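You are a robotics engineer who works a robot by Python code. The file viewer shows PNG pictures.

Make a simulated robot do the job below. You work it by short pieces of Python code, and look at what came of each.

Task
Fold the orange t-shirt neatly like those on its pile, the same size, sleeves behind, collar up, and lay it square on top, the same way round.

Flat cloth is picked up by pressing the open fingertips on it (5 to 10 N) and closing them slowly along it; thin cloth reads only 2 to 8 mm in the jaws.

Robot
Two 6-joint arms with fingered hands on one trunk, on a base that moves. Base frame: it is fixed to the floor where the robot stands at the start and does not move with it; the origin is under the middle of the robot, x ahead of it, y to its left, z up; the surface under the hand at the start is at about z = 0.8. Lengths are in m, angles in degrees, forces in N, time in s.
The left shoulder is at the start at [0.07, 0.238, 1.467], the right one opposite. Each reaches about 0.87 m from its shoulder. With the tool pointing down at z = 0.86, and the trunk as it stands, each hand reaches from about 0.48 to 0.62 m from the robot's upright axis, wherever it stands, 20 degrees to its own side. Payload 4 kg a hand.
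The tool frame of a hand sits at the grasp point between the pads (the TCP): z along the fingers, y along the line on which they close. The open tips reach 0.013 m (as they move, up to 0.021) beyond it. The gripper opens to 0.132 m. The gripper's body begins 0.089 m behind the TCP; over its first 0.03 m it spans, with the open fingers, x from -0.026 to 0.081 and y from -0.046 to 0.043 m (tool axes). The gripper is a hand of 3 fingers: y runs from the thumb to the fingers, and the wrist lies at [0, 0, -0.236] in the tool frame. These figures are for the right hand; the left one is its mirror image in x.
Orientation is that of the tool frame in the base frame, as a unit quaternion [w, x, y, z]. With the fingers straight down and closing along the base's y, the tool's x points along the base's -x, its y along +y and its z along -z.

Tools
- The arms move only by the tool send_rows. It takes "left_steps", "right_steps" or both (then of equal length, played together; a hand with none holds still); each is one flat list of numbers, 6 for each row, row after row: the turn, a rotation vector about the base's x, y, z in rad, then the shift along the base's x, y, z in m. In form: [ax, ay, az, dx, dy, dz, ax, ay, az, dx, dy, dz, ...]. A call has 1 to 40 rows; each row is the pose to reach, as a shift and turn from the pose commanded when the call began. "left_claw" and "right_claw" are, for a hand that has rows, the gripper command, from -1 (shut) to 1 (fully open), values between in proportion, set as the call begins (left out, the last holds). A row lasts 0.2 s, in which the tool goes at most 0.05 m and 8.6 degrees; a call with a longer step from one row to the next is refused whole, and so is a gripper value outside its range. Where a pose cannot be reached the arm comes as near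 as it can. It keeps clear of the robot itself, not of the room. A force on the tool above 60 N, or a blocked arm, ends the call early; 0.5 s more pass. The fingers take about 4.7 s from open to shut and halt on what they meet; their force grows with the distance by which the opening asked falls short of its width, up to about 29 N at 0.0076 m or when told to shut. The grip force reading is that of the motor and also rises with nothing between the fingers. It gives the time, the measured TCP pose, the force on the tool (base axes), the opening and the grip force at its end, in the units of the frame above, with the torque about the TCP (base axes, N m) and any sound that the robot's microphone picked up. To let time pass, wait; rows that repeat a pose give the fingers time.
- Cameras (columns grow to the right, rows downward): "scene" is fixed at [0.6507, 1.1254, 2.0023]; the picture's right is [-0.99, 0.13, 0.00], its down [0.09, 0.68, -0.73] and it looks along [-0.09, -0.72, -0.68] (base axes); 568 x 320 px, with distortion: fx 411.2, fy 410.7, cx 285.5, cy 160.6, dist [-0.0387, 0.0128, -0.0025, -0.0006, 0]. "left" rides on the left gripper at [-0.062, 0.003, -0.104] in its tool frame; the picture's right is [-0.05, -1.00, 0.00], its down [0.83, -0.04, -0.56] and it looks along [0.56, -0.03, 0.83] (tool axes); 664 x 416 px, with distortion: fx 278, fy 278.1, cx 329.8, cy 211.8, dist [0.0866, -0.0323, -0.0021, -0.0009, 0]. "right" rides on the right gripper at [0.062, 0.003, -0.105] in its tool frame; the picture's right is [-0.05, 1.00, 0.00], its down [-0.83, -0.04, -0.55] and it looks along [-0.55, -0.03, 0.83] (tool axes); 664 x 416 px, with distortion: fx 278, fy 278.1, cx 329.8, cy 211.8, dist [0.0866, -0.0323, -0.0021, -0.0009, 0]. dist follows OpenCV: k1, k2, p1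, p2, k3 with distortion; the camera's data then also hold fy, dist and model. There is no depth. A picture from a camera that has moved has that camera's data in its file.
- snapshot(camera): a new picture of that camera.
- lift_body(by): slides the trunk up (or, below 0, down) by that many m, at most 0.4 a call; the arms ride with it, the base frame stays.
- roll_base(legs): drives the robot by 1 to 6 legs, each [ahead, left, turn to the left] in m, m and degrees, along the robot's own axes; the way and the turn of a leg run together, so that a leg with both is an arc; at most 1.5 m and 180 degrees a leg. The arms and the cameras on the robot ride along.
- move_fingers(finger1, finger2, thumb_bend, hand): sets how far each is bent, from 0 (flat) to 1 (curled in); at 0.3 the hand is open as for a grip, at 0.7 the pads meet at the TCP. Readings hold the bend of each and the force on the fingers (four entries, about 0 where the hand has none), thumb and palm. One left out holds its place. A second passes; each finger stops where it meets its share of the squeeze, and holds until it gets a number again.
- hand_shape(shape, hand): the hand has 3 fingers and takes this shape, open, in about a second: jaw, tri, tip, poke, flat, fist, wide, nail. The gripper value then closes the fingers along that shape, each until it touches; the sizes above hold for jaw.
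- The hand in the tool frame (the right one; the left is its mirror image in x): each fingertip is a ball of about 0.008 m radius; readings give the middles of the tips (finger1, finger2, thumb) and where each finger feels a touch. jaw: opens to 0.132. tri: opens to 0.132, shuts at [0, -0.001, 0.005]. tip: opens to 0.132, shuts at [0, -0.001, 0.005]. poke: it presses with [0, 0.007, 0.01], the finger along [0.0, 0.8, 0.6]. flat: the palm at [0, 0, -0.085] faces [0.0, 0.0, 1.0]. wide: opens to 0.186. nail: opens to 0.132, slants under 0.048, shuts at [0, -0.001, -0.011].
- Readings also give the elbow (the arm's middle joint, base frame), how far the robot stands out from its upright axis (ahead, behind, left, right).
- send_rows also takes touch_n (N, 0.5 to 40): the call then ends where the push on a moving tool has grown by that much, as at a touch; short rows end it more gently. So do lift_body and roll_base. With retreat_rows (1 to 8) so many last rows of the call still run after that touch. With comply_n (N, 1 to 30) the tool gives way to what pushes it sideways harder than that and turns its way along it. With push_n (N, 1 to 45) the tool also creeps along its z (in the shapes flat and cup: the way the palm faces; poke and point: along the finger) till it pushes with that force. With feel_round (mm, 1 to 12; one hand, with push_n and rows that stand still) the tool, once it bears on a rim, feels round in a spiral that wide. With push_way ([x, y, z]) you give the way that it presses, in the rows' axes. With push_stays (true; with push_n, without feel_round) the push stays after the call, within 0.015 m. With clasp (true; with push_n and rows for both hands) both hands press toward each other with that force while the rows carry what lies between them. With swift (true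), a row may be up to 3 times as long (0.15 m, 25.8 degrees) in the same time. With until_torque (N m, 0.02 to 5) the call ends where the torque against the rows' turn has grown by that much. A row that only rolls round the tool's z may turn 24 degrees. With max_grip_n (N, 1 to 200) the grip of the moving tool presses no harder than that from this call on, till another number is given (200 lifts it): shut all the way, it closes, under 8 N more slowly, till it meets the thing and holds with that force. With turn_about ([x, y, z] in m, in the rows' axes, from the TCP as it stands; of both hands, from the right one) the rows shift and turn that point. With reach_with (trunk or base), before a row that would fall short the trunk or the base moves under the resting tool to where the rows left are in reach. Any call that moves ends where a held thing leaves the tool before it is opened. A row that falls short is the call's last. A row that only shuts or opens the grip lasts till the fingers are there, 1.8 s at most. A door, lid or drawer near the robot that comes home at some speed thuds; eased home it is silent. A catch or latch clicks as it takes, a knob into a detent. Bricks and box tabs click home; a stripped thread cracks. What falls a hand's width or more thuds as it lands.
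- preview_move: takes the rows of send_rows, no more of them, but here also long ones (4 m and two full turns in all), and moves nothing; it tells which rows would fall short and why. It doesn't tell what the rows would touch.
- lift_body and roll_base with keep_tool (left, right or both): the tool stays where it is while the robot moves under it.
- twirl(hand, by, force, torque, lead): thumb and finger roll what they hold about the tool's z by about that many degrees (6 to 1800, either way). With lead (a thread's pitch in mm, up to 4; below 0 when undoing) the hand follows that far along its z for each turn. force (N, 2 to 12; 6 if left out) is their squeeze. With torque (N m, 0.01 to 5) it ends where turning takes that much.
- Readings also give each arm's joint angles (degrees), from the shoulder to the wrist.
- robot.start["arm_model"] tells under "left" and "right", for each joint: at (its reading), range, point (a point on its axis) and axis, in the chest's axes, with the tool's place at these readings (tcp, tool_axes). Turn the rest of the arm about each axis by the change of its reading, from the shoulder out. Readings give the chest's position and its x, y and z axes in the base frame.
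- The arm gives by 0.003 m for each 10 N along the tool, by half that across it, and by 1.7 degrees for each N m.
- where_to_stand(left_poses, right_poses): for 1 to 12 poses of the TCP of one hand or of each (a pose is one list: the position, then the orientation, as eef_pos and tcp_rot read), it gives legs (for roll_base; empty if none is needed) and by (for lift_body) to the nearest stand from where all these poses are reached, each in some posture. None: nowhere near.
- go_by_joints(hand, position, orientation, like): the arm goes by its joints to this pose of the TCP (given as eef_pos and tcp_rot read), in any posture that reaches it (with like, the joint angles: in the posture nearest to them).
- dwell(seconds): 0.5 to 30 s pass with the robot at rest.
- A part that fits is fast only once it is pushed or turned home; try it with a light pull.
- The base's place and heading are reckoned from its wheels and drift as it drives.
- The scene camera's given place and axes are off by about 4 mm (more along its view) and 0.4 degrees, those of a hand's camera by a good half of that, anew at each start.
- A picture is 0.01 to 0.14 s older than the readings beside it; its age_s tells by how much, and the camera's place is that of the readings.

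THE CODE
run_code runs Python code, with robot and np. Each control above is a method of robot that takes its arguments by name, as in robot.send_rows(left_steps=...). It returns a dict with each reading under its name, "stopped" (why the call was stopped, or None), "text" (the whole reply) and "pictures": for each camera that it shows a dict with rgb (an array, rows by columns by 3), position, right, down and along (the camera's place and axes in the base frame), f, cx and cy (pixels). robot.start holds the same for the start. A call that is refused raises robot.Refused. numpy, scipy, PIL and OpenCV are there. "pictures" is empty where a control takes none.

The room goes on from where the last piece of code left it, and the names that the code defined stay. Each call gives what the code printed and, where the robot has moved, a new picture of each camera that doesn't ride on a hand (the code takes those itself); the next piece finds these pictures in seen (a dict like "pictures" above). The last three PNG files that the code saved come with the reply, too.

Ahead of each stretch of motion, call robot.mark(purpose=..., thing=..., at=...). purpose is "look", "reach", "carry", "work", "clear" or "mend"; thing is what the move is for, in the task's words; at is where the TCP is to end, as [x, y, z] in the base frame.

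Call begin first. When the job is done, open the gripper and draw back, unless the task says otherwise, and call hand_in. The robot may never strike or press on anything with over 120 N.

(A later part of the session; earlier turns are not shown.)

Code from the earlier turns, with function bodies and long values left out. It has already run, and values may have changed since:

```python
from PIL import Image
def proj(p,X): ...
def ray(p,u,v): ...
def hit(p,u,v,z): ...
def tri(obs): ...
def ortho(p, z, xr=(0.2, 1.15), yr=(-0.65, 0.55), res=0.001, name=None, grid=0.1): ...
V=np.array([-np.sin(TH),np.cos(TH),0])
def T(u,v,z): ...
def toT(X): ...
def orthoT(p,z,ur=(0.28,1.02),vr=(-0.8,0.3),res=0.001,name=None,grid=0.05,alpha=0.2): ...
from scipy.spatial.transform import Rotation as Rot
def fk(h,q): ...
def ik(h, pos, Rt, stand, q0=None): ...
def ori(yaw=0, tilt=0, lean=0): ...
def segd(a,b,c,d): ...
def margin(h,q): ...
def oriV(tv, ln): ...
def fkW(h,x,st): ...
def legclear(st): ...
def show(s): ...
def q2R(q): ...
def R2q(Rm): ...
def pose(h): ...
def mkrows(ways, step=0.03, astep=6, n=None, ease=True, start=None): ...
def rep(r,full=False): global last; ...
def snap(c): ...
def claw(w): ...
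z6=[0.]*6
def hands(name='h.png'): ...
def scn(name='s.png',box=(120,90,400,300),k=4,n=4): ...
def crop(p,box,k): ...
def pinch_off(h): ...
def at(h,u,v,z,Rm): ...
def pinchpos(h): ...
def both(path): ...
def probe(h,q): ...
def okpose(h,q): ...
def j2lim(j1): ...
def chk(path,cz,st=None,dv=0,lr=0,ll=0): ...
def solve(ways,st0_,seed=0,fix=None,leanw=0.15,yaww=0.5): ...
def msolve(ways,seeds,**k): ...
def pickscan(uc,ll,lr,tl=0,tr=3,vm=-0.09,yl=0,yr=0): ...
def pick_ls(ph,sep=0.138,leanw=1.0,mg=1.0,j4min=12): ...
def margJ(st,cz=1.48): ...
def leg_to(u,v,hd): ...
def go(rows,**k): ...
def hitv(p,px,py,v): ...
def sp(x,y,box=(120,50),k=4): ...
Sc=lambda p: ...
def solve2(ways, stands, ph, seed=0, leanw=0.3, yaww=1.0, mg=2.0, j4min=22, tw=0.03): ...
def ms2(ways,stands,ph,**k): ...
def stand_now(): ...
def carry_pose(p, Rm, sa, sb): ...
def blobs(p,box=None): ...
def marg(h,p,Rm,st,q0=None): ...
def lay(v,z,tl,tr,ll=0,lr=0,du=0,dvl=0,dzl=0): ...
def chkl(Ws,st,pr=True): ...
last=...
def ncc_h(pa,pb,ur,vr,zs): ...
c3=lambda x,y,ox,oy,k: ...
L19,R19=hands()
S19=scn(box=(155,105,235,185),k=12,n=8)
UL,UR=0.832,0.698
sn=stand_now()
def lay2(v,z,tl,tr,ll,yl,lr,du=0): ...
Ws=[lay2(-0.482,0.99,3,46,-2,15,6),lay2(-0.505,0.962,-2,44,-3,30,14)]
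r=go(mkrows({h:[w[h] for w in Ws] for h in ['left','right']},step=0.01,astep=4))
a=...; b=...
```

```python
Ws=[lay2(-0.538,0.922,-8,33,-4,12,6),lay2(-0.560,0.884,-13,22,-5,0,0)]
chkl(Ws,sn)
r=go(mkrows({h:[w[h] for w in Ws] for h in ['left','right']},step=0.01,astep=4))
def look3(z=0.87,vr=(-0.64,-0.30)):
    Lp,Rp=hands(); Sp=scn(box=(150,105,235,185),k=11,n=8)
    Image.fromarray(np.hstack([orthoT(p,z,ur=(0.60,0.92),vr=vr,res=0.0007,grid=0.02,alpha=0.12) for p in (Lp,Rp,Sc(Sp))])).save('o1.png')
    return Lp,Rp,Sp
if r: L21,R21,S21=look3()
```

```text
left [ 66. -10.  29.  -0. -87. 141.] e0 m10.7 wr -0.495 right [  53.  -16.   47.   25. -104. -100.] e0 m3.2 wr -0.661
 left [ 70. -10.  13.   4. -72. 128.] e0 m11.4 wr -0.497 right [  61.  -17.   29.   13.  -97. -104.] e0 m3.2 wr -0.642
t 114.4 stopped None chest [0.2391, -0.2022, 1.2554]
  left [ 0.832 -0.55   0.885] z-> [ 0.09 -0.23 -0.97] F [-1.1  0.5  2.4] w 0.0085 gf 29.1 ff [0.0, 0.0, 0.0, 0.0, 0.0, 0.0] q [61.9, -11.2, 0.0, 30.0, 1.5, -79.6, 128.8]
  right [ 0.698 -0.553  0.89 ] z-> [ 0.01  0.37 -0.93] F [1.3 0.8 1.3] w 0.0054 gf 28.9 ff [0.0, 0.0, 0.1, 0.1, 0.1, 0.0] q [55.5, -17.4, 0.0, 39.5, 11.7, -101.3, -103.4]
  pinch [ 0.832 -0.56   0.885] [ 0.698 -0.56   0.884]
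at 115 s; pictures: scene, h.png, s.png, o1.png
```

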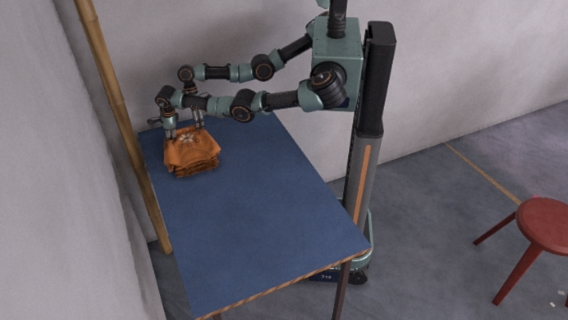

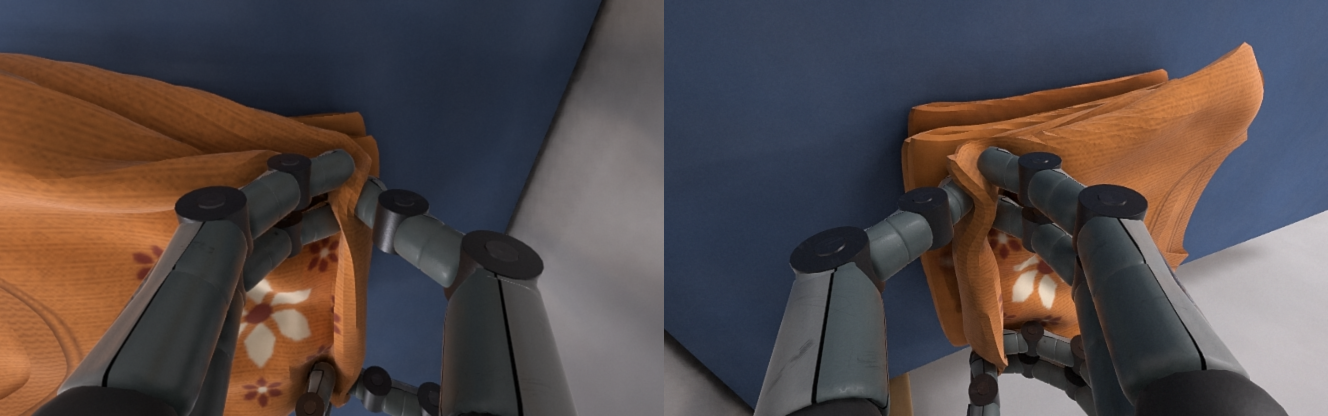

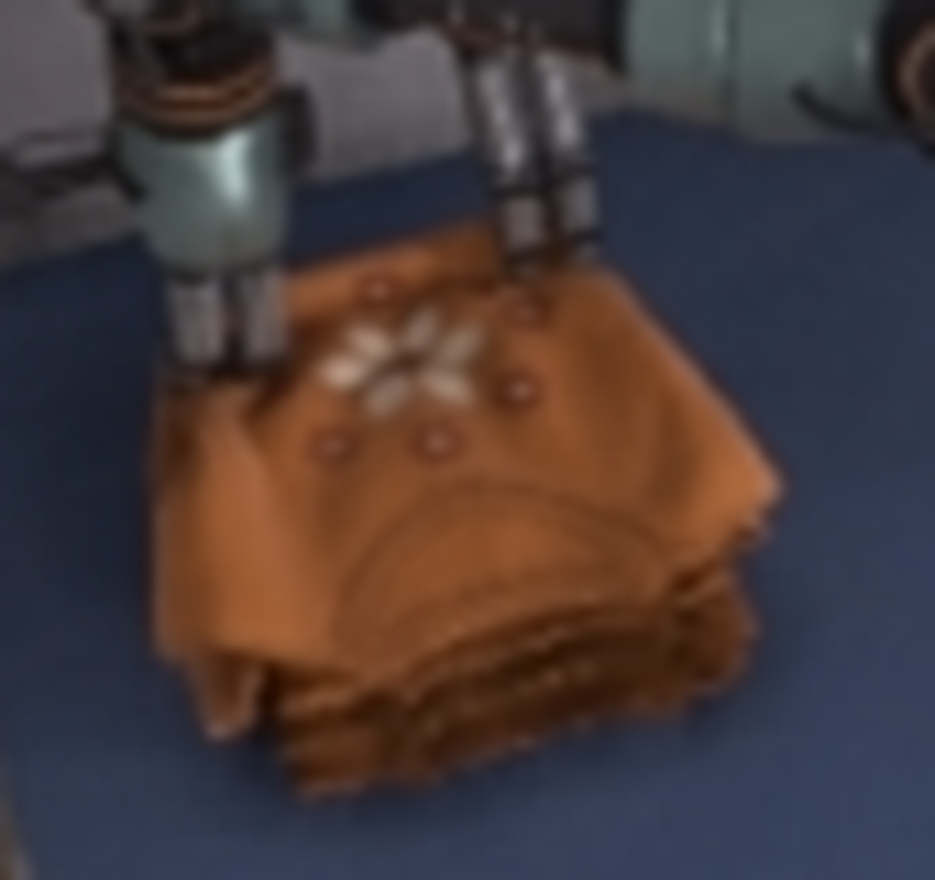

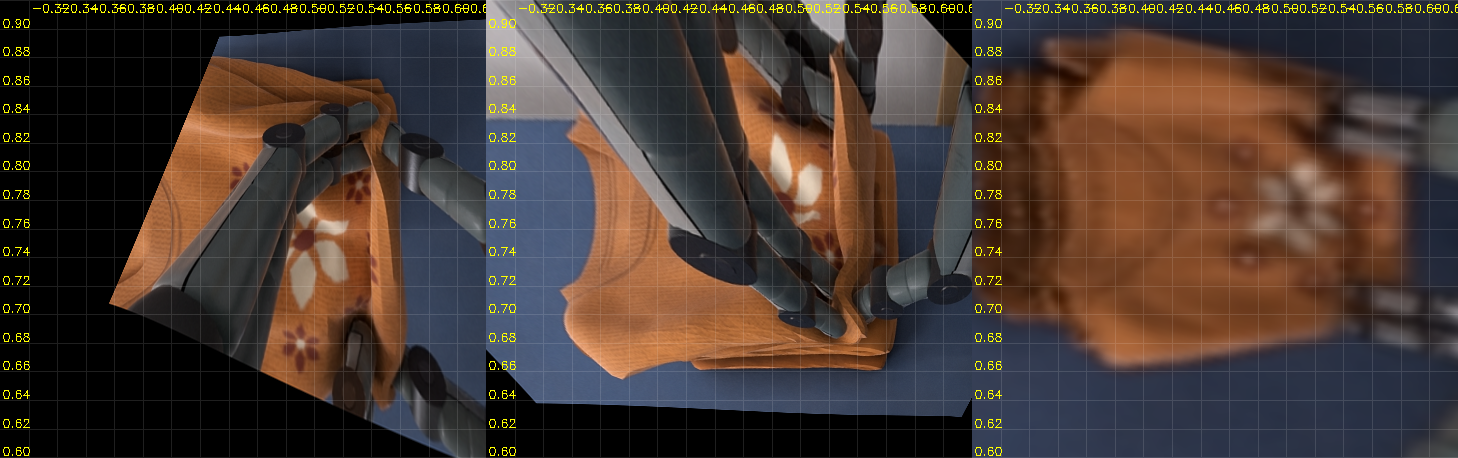

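```python
OFF={h:pinch_off(h) for h in ['left','right']}
def lay3(v,z,tl,tr,ll,lr,ul,ur): return {'left':at('left',ul,v,z,oriV(tl,ll)),'right':at('right',ur,v,z,oriV(tr,lr))}
for ul,ur in [(0.803,0.724),(0.798,0.728),(0.794,0.732)]:
    for ll,lr in [(0,0),(0,-6)]:
        w=lay3(-0.560,0.886,-13,22,ll,lr,ul,ur); w2=lay3(-0.47,1.005,0,46,ll,lr,ul,ur)
        print(ul,ur,ll,lr); chkl([w,w2],sn)
        print('   ',robot.preview_move(**mkrows({h:[w[h]] for h in w},n=4))['text'].split('fingertips')[0][:260])
Image.fromarray(np.hstack([crop(L21,(240,100,440,416),3),crop(R21,(200,100,400,416),3)])).save('h.png')
```

```text
0.803 0.724 0 0
 left [ 63. -11.  28.   5. -83. 129.] e0 m9.6 wr -0.497 right [  71.  -17.   11.   16.  -86. -105.] e7 m4.3 wr -0.638
 left [  62.   -9.   52.   -5. -115.  126.] e5 m11.3 wr -0.463 right [  77.  -18.   11.   41.  -97. -100.] e1 m4.1 wr -0.636
    right hand would fall short: row 3, 4 (row 3: the arm is stretched; short by 0.004 m and 0.0 degrees; the last pose is in reach with the trunk moved by -0.05 m; with reach_with the robot looks for a place from which the rows are in reach)
left 
0.803 0.724 0 -6
 left [ 63. -11.  28.   5. -83. 129.] e0 m9.6 wr -0.497 right [  62.  -17.   27.   15.  -90. -106.] e0 m3.3 wr -0.642
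 left [  62.   -9.   52.   -5. -115.  126.] e5 m11.3 wr -0.463 right [  64.  -18.   35.   39. -103.  -97.] e0 m2.3 wr -0.636
    every row is in reach
left 
0.798 0.728 0 0
 left [ 61. -11.  32.   4. -85. 129.] e0 m8.9 wr -0.497 right [  71.  -17.   11.   16.  -85. -105.] e8 m4.2 wr -0.637
 left [  62.  -10.   53.   -5. -115.  126.] e8 m10.9 wr -0.466 right [  77.  -18.   11.   41.  -97. -100.] e3 m4.1 wr -0.635
    right hand would fall short: row 3, 4 (row 3: the arm is stretched; short by 0.007 m and 0.0 degrees; the last pose is in reach with the trunk moved by -0.1 m; with reach_with the robot looks for a place from which the rows are in reach)
left 
0.798 0.728 0 -6
 left [ 61. -11.  32.   4. -85. 129.] e0 m8.9 wr -0.497 right [  65.  -17.   21.   16.  -87. -106.] e0 m3.8 wr -0.642
 left [  62.  -10.   53.   -5. -115.  126.] e8 m10.9 wr -0.466 right [  66.  -18.   31.   40. -102.  -98.] e0 m2.7 wr -0.636
    every row is in reach
left 
0.794 0.732 0 0
 left [ 59. -12.  35.   4. -86. 130.] e0 m8.4 wr -0.497 right [  71.  -18.   11.   16.  -85. -104.] e10 m4.2 wr -0.636
 left [  62.  -10.   53.   -5. -115.  127.] e11 m10.6 wr -0.468 right [  77.  -18.   11.   41.  -96. -100.] e5 m4.0 wr -0.634
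    right hand would fall short: row 3, 4 (row 3: the arm is stretched; short by 0.01 m and 0.0 degrees; the last pose is in reach with the trunk moved by -0.15 m; with reach_with the robot looks for a place from which the rows are in reach)
left 
0.794 0.732 0 -6
 left [ 59. -12.  35.   4. -86. 130.] e0 m8.4 wr -0.497 right [  71.  -17.   11.   17.  -82. -107.] e1 m4.7 wr -0.641
 left [  62.  -10.   53.   -5. -115.  127.] e11 m10.6 wr -0.468 right [  68.  -18.   27.   40. -100.  -99.] e0 m3.1 wr -0.636
    every row is in reach
left
at 115 s; pictures: scene, h.png
```

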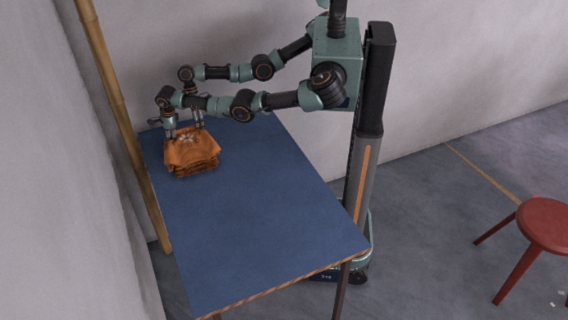

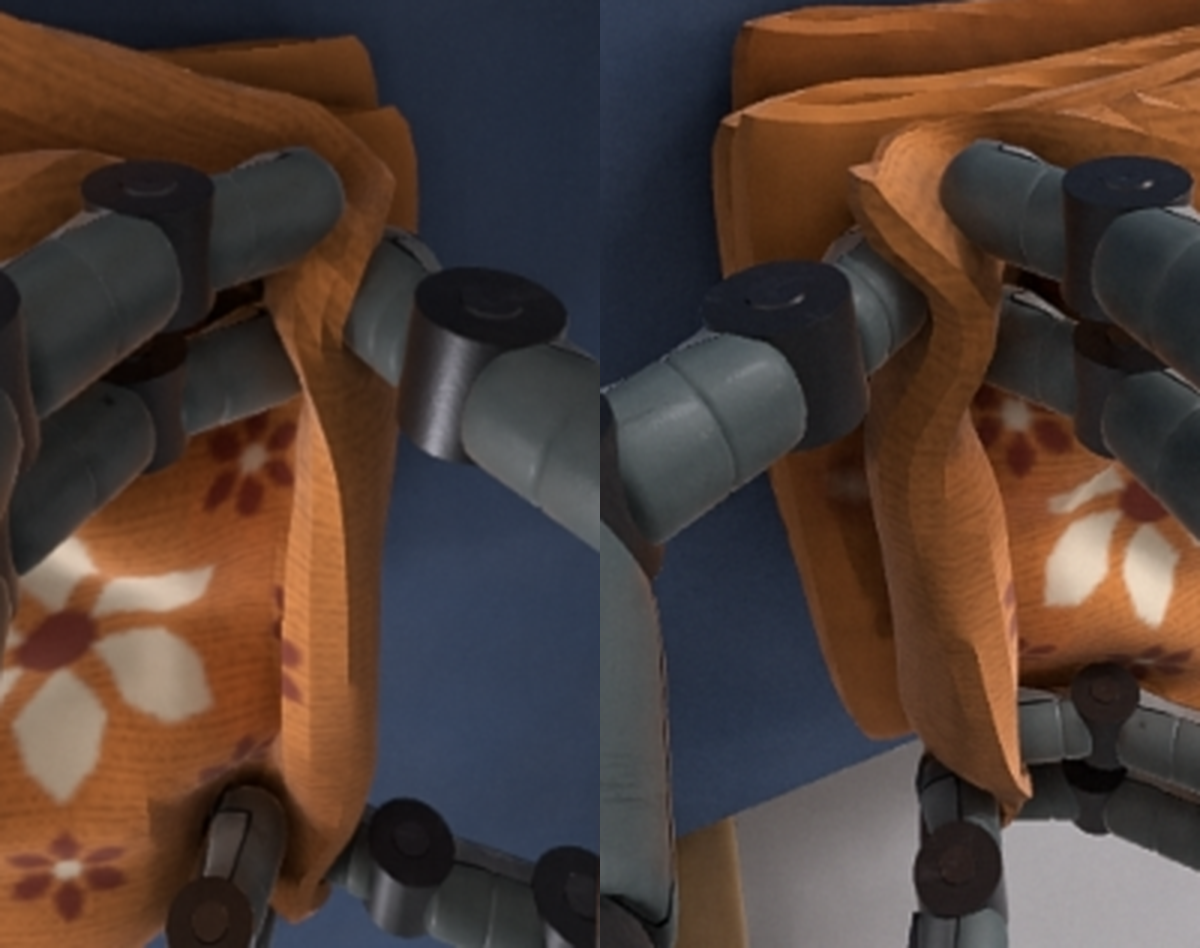

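```python
robot.mark(purpose='mend',thing='orange t-shirt: its sides swung out, grip the fold farther in',at=T(0.726,-0.56,0.885).tolist())
def regrip(h,u_new,tv,ln,v=-0.560,z=0.885):
    p0,R0=pose(h); Rn=oriV(tv,ln); c=pinchpos(h)
    o=np.array([0,-0.002,0.004])
    p1=T(c[0],v,z+0.004)-R0@o; p2=T(u_new,v,z+0.004)-Rn@o; p3=T(u_new,v,z)-Rn@o
    a=mkrows({h:[(p1,R0)]},n=4,ease=False)[h+'_steps']
    st={h:(p0,R0)}
    def row(p,Rm): return np.r_[Rot.from_matrix(Rm@R0.T).as_rotvec(),p-p0]
    b=[row(p1,R0)+(row(p2,Rn)-row(p1,R0))*t for t in (0.2,0.5,0.8,1)]+[row(p3,Rn)]
    r=go({h+'_steps':a+np.ravel(b).tolist()},**{h+'_claw':claw(0.022)})
    return r
r=regrip('right',0.726,22,-6)
L22,R22=hands()
Image.fromarray(np.hstack([crop(L22,(240,100,440,416),3),crop(R22,(200,100,400,416),3)])).save('h.png'); print(last['right_fingertips'])
```

```text
t 116.8 stopped None chest [0.2393, -0.2025, 1.2554]
  left [ 0.832 -0.551  0.885] z-> [ 0.09 -0.23 -0.97] F [-0.9  0.9  2.3] w 0.0085 gf 29.2 ff [0.0, 0.1, 0.0, 0.0, 0.0, 0.0] q [61.9, -11.2, 0.0, 30.0, 1.5, -79.6, 128.9]
  right [ 0.726 -0.56   0.889] z-> [ 0.09  0.38 -0.92] F [ 0.6 -0.1  0.1] w 0.0162 gf 0.5 ff [0.0, 0.0, 0.0, 0.1, 0.0, 0.0] q [60.3, -16.5, 0.0, 30.4, 14.6, -92.3, -106.2]
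  pinch [ 0.832 -0.561  0.885] [ 0.726 -0.558  0.885]
[[0.0122, 0.0162, 0.0055], [-0.0119, 0.0169, 0.0047], [0.0006, -0.0147, 0.0034]]
at 117 s; pictures: scene, h.png
```

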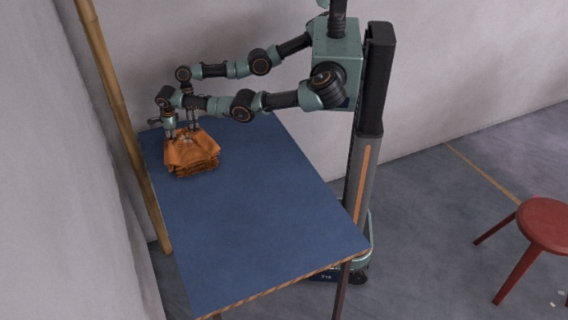

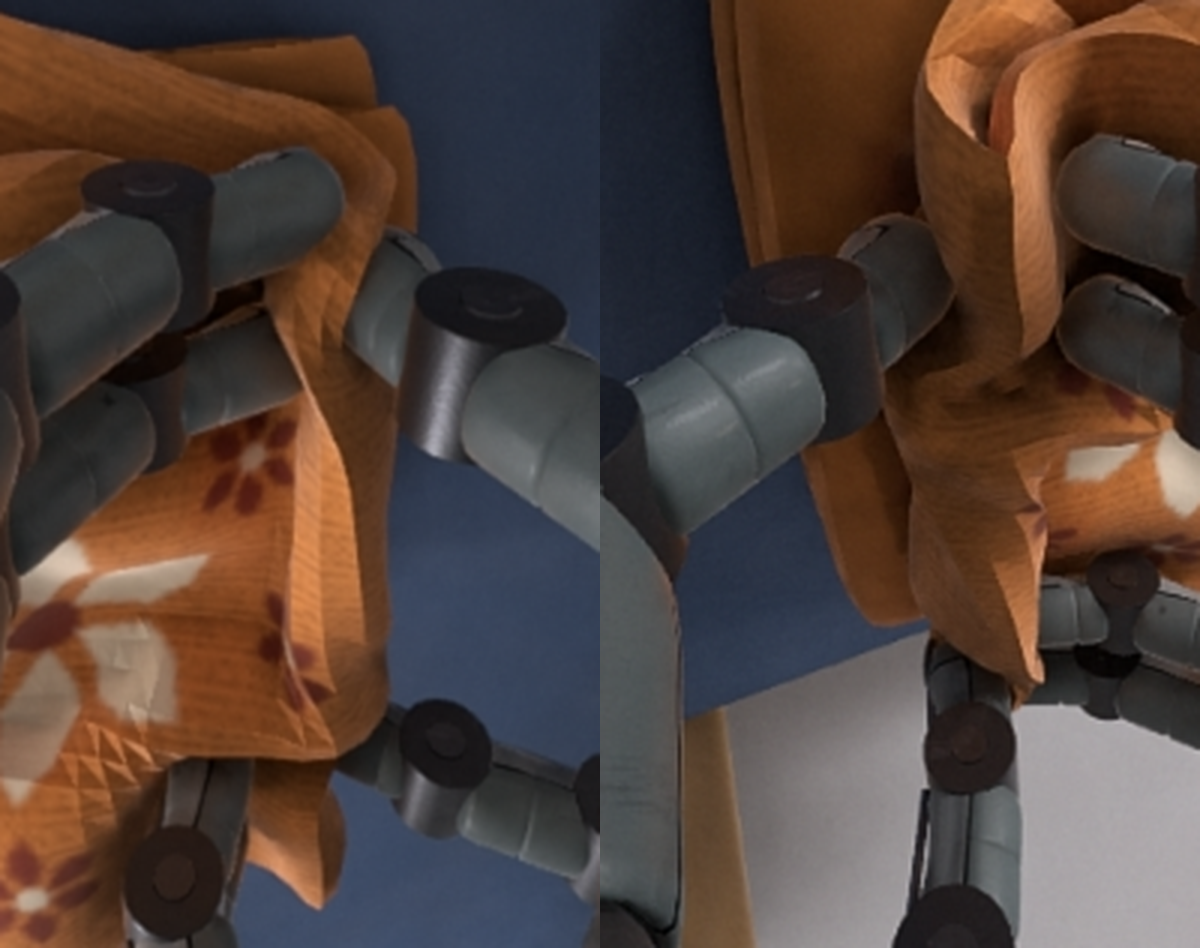

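```python
L22,R22,S22=look3(z=0.88)
r=robot.snapshot(camera='right'); print({k:r[k] for k in r if 'right' in k and k!='pictures'})
```

```text
{}
at 117 s; pictures: h.png, s.png, o1.png
```

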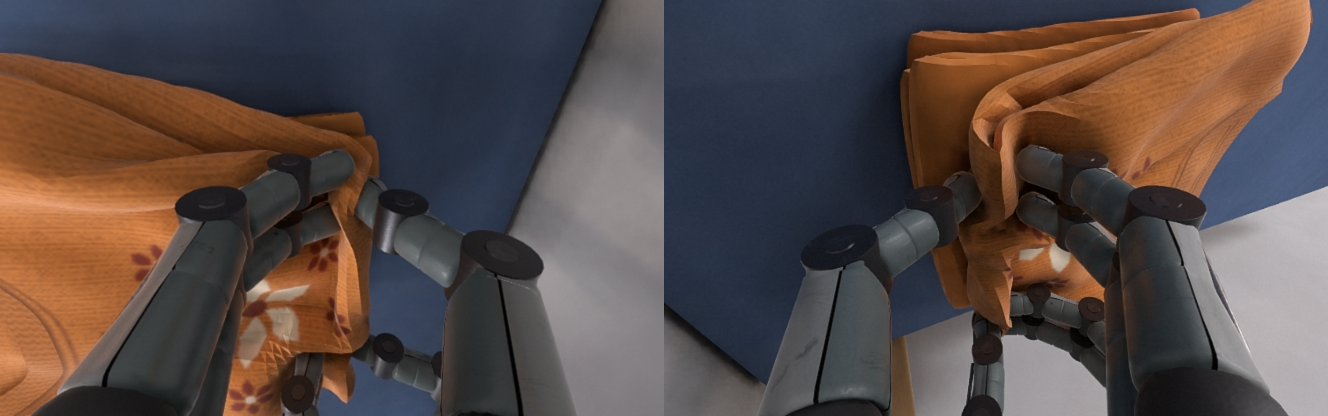

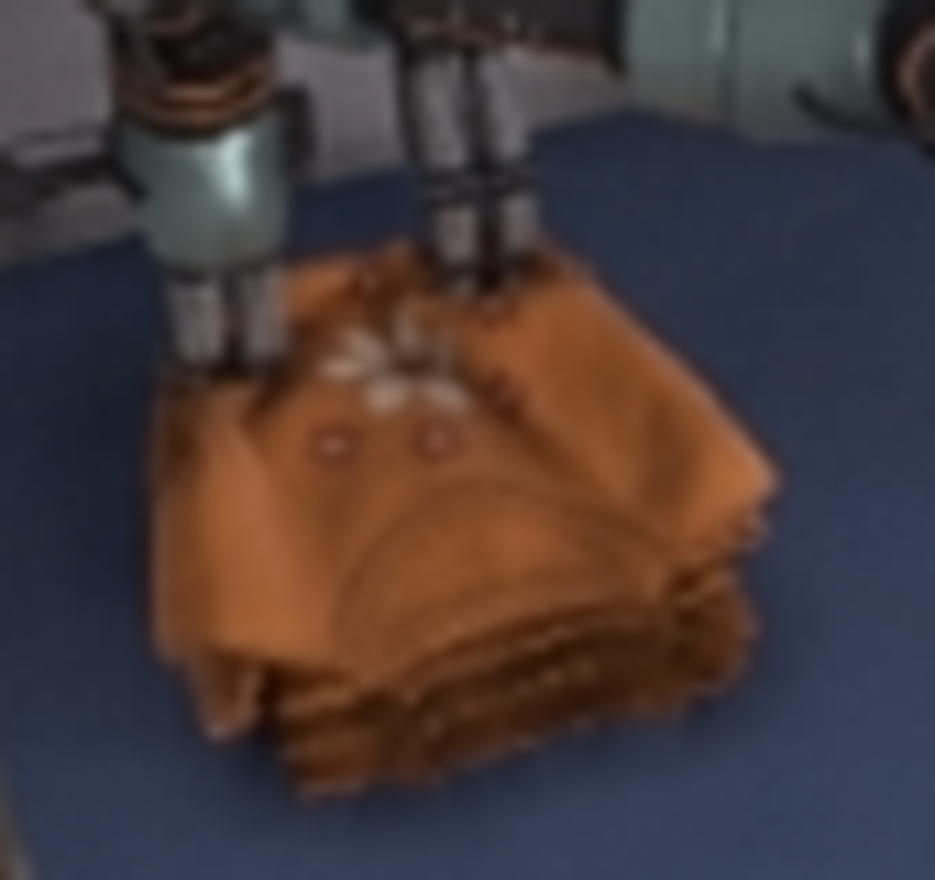

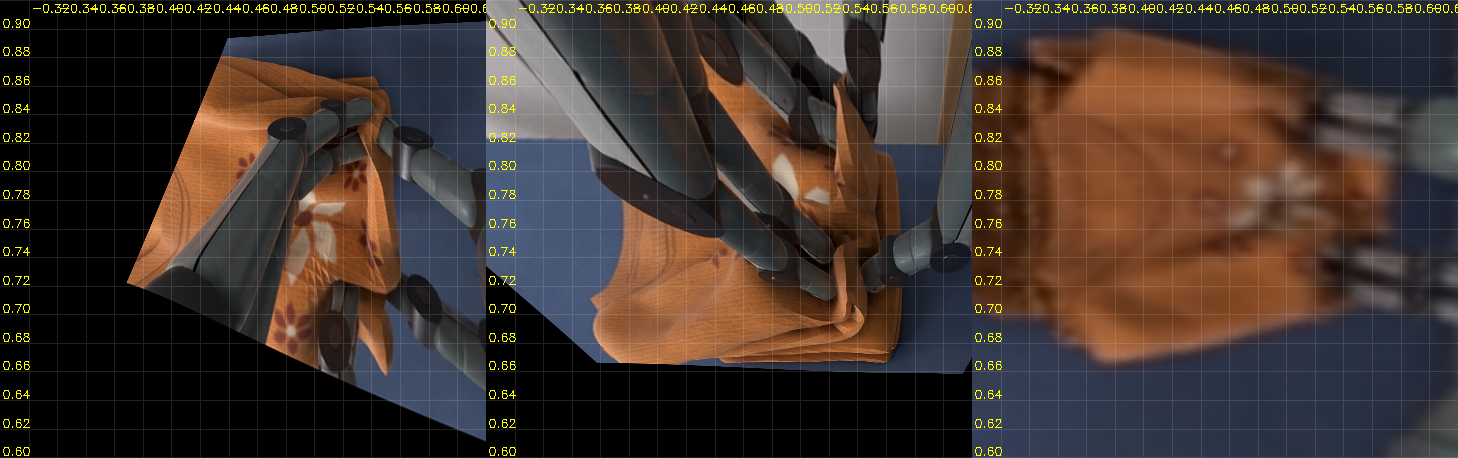

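```python
def rel(h,pts):
    # pts: list of (du,dv,dz) in table axes, one per row
    return {h+'_steps':np.ravel([np.r_[0,0,0,T(*p)] for p in pts]).tolist()}
rep(robot.send_rows(right_steps=z6*4,right_claw=-1))
go(rel('right',[(-0.004,0,0.002),(-0.009,0,0.004),(-0.014,0,0.005),(-0.016,0,0.005)]))
L23,R23=hands()
Image.fromarray(np.hstack([crop(L23,(240,100,440,416),3),crop(R23,(200,60,400,376),3)])).save('h.png'); print(last['right_fingertips'])
```

```text
t 118.0 stopped None chest [0.2393, -0.2024, 1.2554]
  left [ 0.832 -0.551  0.885] z-> [ 0.09 -0.23 -0.97] F [-1.   0.8  2.4] w 0.0085 gf 29.4 ff [0.0, 0.0, 0.0, 0.1, 0.0, 0.1] q [61.9, -11.2, 0.0, 29.9, 1.5, -79.6, 128.9]
  right [ 0.726 -0.56   0.889] z-> [ 0.09  0.38 -0.92] F [0.8 0.5 0.2] w 0.0117 gf 28.2 ff [0.1, 0.0, 0.0, 0.0, 0.1, 0.0] q [60.3, -16.5, 0.0, 30.4, 14.6, -92.4, -106.2]
t 119.2 stopped None chest [0.2394, -0.2024, 1.2554]
  left [ 0.832 -0.551  0.885] z-> [ 0.09 -0.23 -0.97] F [-1.   0.7  2.4] w 0.0085 gf 29.2 ff [0.0, 0.1, 0.0, 0.1, 0.1, 0.0] q [61.9, -11.2, 0.0, 29.9, 1.5, -79.6, 128.9]
  right [ 0.71  -0.56   0.894] z-> [ 0.09  0.38 -0.92] F [1.4 0.3 0.1] w 0.0115 gf 29.2 ff [0.0, 0.0, 0.0, 0.1, 0.0, 0.0] q [53.7, -16.8, 0.0, 43.5, 13.0, -99.1, -105.4]
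  pinch [ 0.832 -0.561  0.885] [ 0.71  -0.558  0.893]
[[0.0123, 0.0108, 0.0027], [-0.0125, 0.0103, 0.0046], [-0.0006, -0.0079, 0.0006]]
at 119 s; pictures: scene, h.png
```

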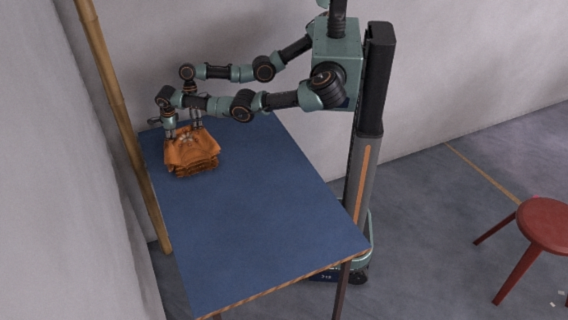

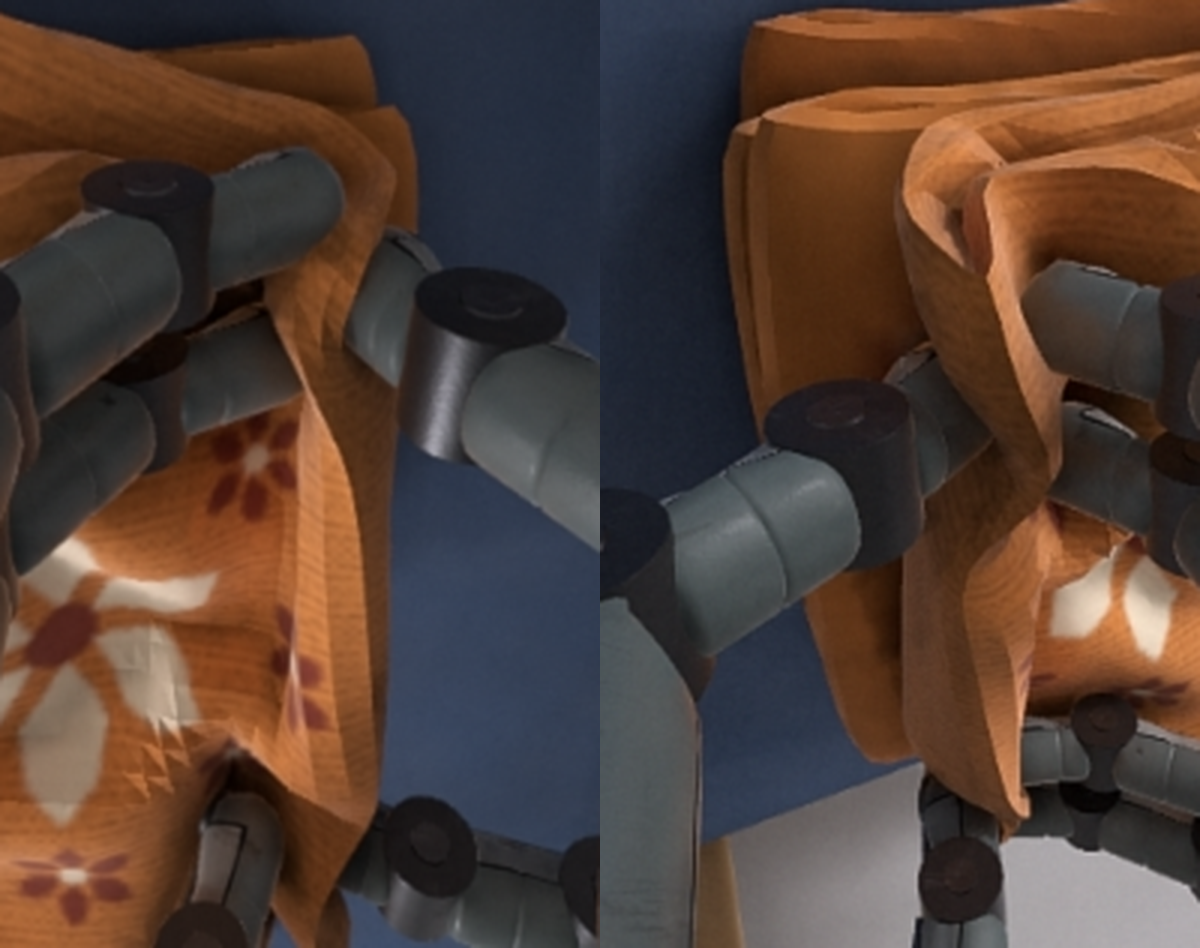

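```python
rep(robot.send_rows(right_steps=z6,right_claw=claw(0.036)))
go(rel('right',[(0,0,0.008),(0.002,0,0.015),(0.010,0,0.017),(0.017,0,0.013),(0.017,0,0.003),(0.017,0,-0.004)]))
L24,R24=hands()
Image.fromarray(np.hstack([crop(L24,(240,100,440,416),3),crop(R24,(200,60,400,376),3)])).save('h.png'); print(last['right_fingertips'])
```

```text
t 121.1 stopped None chest [0.2393, -0.2025, 1.2554]
  left [ 0.832 -0.551  0.885] z-> [ 0.09 -0.23 -0.97] F [-1.   0.7  2.4] w 0.0085 gf 29.0 ff [0.0, 0.0, 0.1, 0.0, 0.0, 0.0] q [61.9, -11.2, 0.0, 29.9, 1.5, -79.6, 128.9]
  right [ 0.711 -0.559  0.894] z-> [ 0.09  0.38 -0.92] F [ 0.9 -0.1  0. ] w 0.0354 gf 0.1 ff [0.0, 0.0, 0.0, 0.0, 0.0, 0.1] q [54.0, -16.8, 0.0, 42.9, 13.0, -98.8, -105.4]
t 122.9 stopped None chest [0.2393, -0.2025, 1.2554]
  left [ 0.832 -0.551  0.885] z-> [ 0.09 -0.23 -0.97] F [-1.1  0.1  2.2] w 0.0085 gf 28.6 ff [0.0, 0.0, 0.1, 0.1, 0.0, 0.0] q [61.9, -11.2, 0.0, 30.0, 1.5, -79.6, 128.9]
  right [ 0.728 -0.559  0.89 ] z-> [ 0.09  0.37 -0.92] F [ 1.1 -0.1  0.6] w 0.0354 gf 0.1 ff [0.1, 0.0, 0.0, 0.1, 0.1, 0.1] q [60.4, -16.6, 0.0, 30.3, 14.5, -92.0, -106.2]
  pinch [ 0.832 -0.561  0.885] [ 0.728 -0.559  0.885]
[[0.0123, 0.0253, 0.005], [-0.012, 0.0263, 0.0047], [-0.0005, -0.0271, 0.0037]]
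at 123 s; pictures: scene, h.png
```

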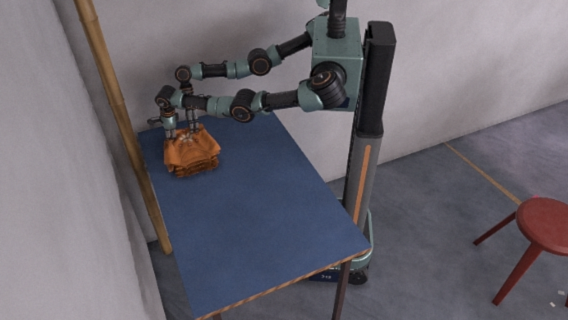

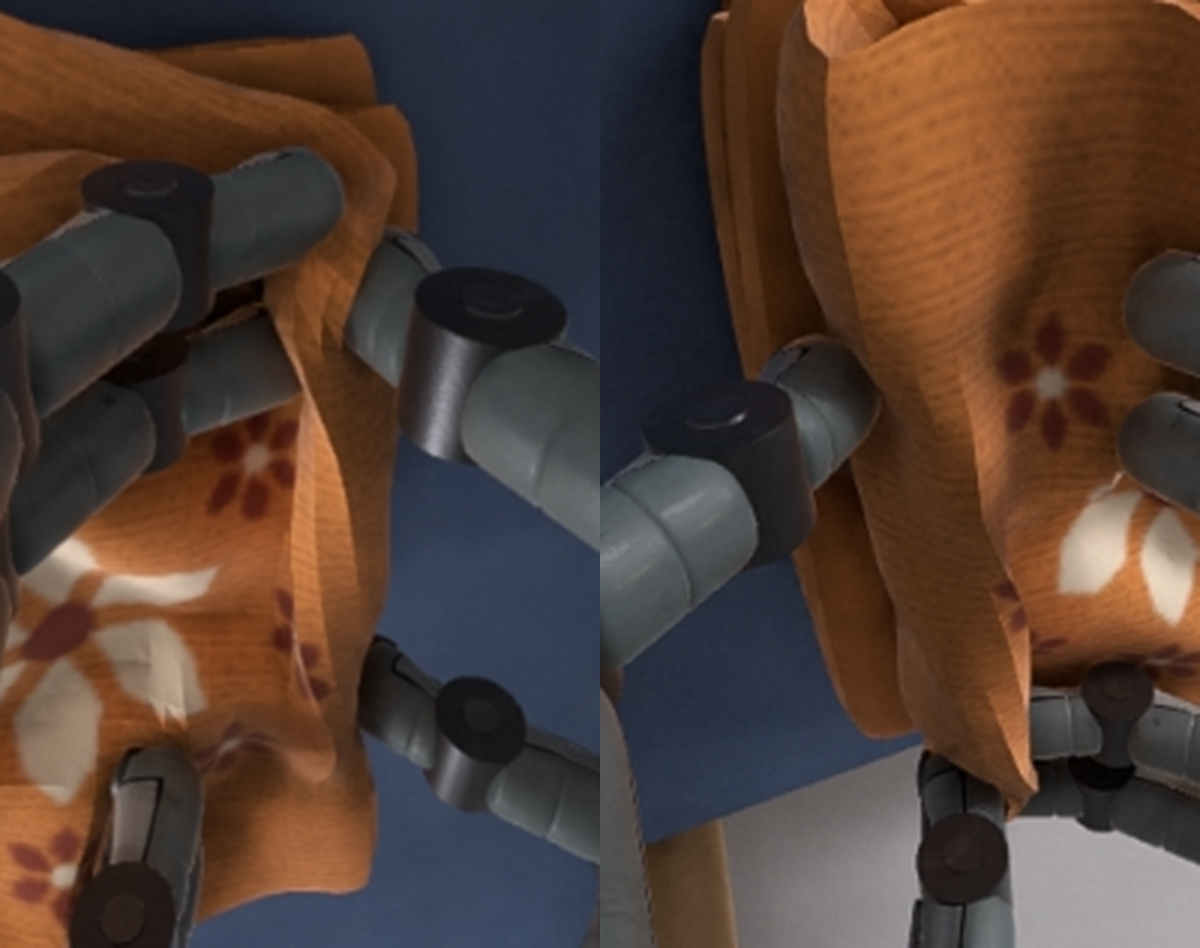

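```python
rep(robot.send_rows(right_steps=z6*7,right_claw=-1)); print(last['right_fingertips'])
if last['right_width']>0.003 and last['right_gripper_force']>20:
    robot.mark(purpose='mend',thing='orange t-shirt: grip the far end of the fold farther in',at=T(0.803,-0.56,0.887).tolist())
    rep(robot.send_rows(left_steps=z6,left_claw=claw(0.036)))
    go(rel('left',[(0,-0.003,0.010),(-0.003,-0.006,0.018),(-0.015,-0.008,0.020),(-0.028,-0.008,0.018),(-0.031,-0.008,0.010),(-0.031,-0.008,0.004)]))
L25,R25,S25=look3(z=0.88)
Image.fromarray(np.hstack([crop(L25,(220,60,440,376),3),crop(R25,(200,60,400,376),3)])).save('p.png'); print(last['left_fingertips'])
```

```text
t 126.4 stopped None chest [0.2393, -0.2025, 1.2554]
  left [ 0.832 -0.551  0.885] z-> [ 0.09 -0.23 -0.97] F [-1.6  0.1  2.3] w 0.0085 gf 29.4 ff [0.1, 0.1, 0.0, 0.1, 0.0, 0.0] q [61.9, -11.2, 0.0, 30.0, 1.5, -79.6, 128.9]
  right [ 0.728 -0.559  0.89 ] z-> [ 0.09  0.37 -0.92] F [1.4 0.4 1.4] w 0.0 gf 29.4 ff [0.0, 0.0, 0.1, 0.1, 0.1, 0.1] q [60.5, -16.6, 0.0, 30.3, 14.5, -92.0, -106.2]
[[0.012, 0.0042, 0.0063], [-0.0119, 0.006, 0.0057], [0.0002, -0.0103, 0.0049]]
[[-0.0125, -0.0028, 0.0046], [0.012, -0.0013, 0.0013], [-0.0009, -0.0172, 0.0019]]
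at 126 s; pictures: scene, s.png, o1.png, p.png
```

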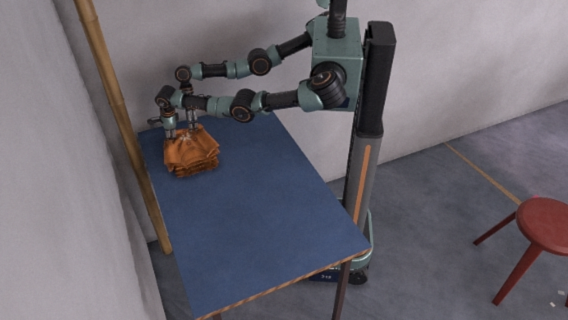

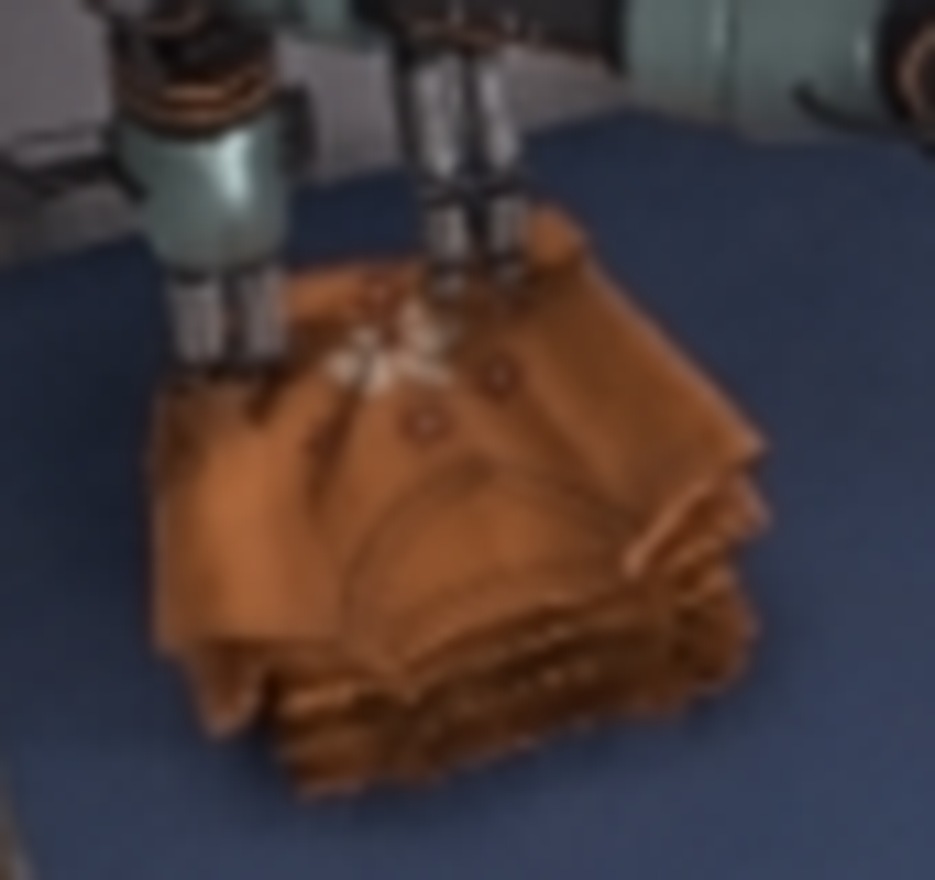

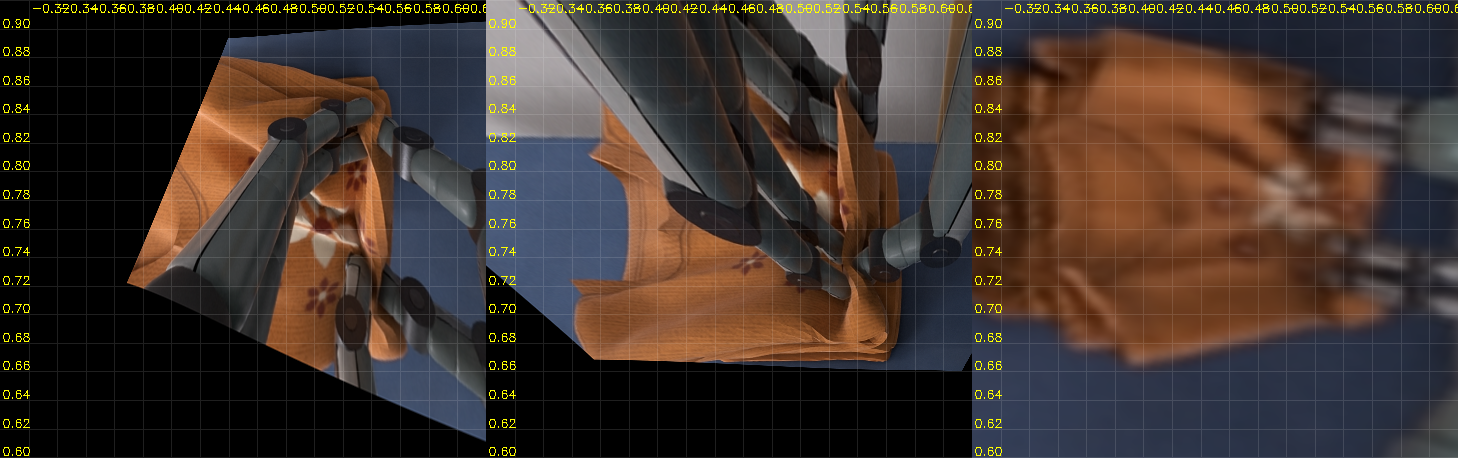

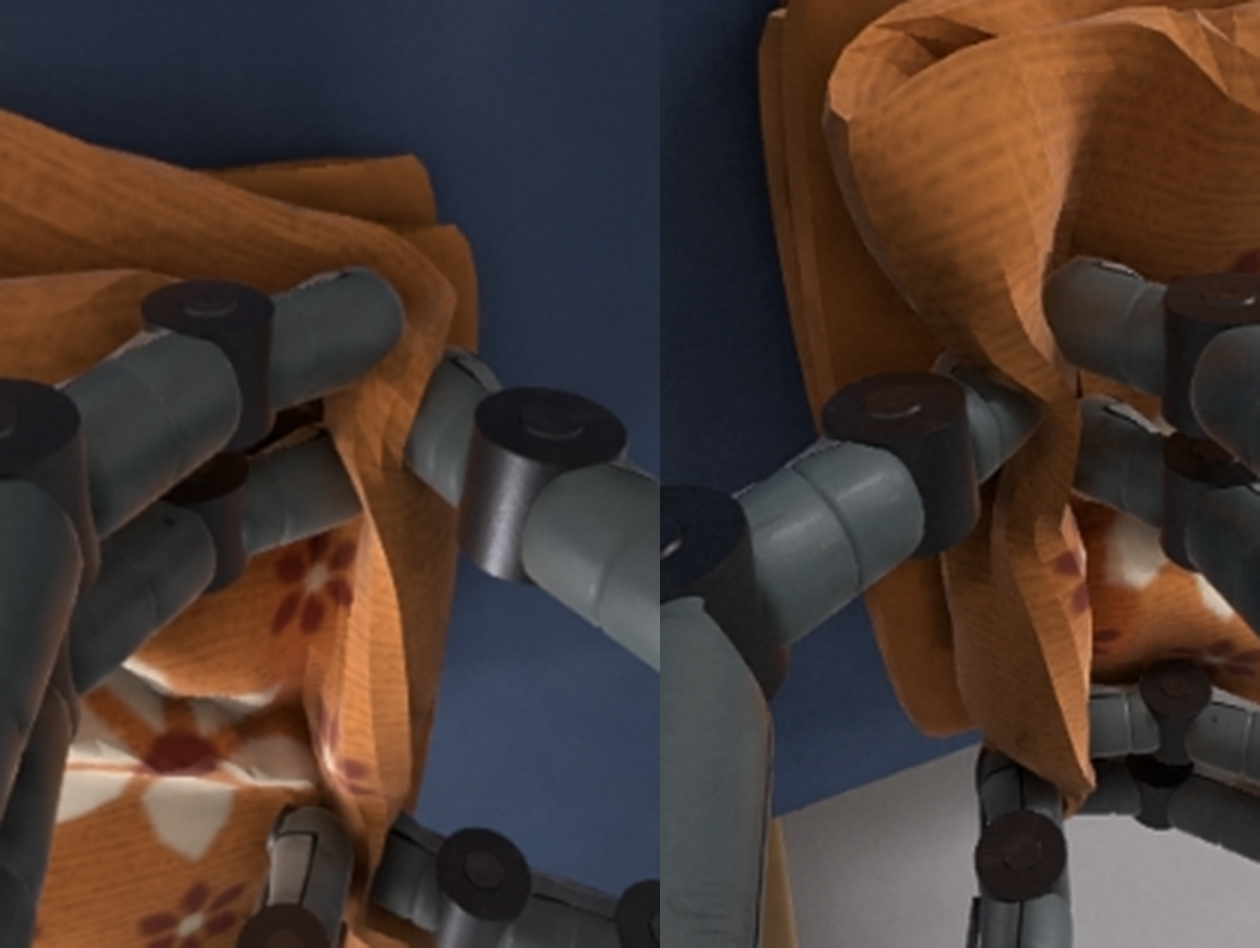

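```python
robot.mark(purpose='clear',thing='orange t-shirt on its pile',at=T(0.832,-0.50,0.99).tolist())
rep(robot.send_rows(left_steps=z6,right_steps=z6,left_claw=claw(0.04),right_claw=claw(0.04)))
pl,Rl=pose('left'); pr,Rr=pose('right')
W={'left':[(pl+T(0,-0.004,0.03),Rl),(T(0.835,-0.505,0.985),oriV(-3,-3))],'right':[(pr+T(0,-0.004,0.03),Rr),(T(0.70,-0.505,0.985),oriV(40,-3))]}
go(mkrows(W,step=0.018,astep=4))
L26,R26,S26=look3(z=0.875)
```

```text
t 127.9 stopped None chest [0.2388, -0.2035, 1.2554]
  left [ 0.832 -0.554  0.89 ] z-> [ 0.1  -0.23 -0.97] F [-0.2 -4.3  8.3] w 0.045 gf 0.1 ff [0.1, 0.0, 0.1, 0.0, 0.0, 0.0] q [62.4, -11.4, 0.0, 29.7, 1.5, -79.6, 129.0]
  right [ 0.728 -0.56   0.89 ] z-> [ 0.09  0.37 -0.92] F [0.9 0.  0. ] w 0.0411 gf 0.1 ff [0.0, 0.0, 0.0, 0.0, 0.1, 0.0] q [60.6, -16.6, 0.0, 30.0, 14.6, -91.9, -106.2]
t 130.2 stopped None chest [0.2399, -0.2024, 1.2554]
  left [ 0.835 -0.501  0.98 ] z-> [ 0.05 -0.05 -1.  ] F [-0.5 -0.3  0.1] w 0.0394 gf 0.1 ff [0.0, 0.0, 0.1, 0.0, 0.1, 0.0] q [67.4, -10.3, 0.0, 38.1, -3.6, -101.8, 128.3]
  right [ 0.7   -0.504  0.985] z-> [ 0.04  0.64 -0.76] F [ 0.2 -0.2 -0.2] w 0.041 gf 0.0 ff [0.0, 0.1, 0.0, 0.0, 0.0, 0.0] q [56.7, -16.6, 0.0, 48.0, 32.6, -111.2, -95.8]
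  pinch [ 0.835 -0.501  0.975] [ 0.7   -0.502  0.981]
at 130 s; pictures: scene, h.png, s.png, o1.png
```

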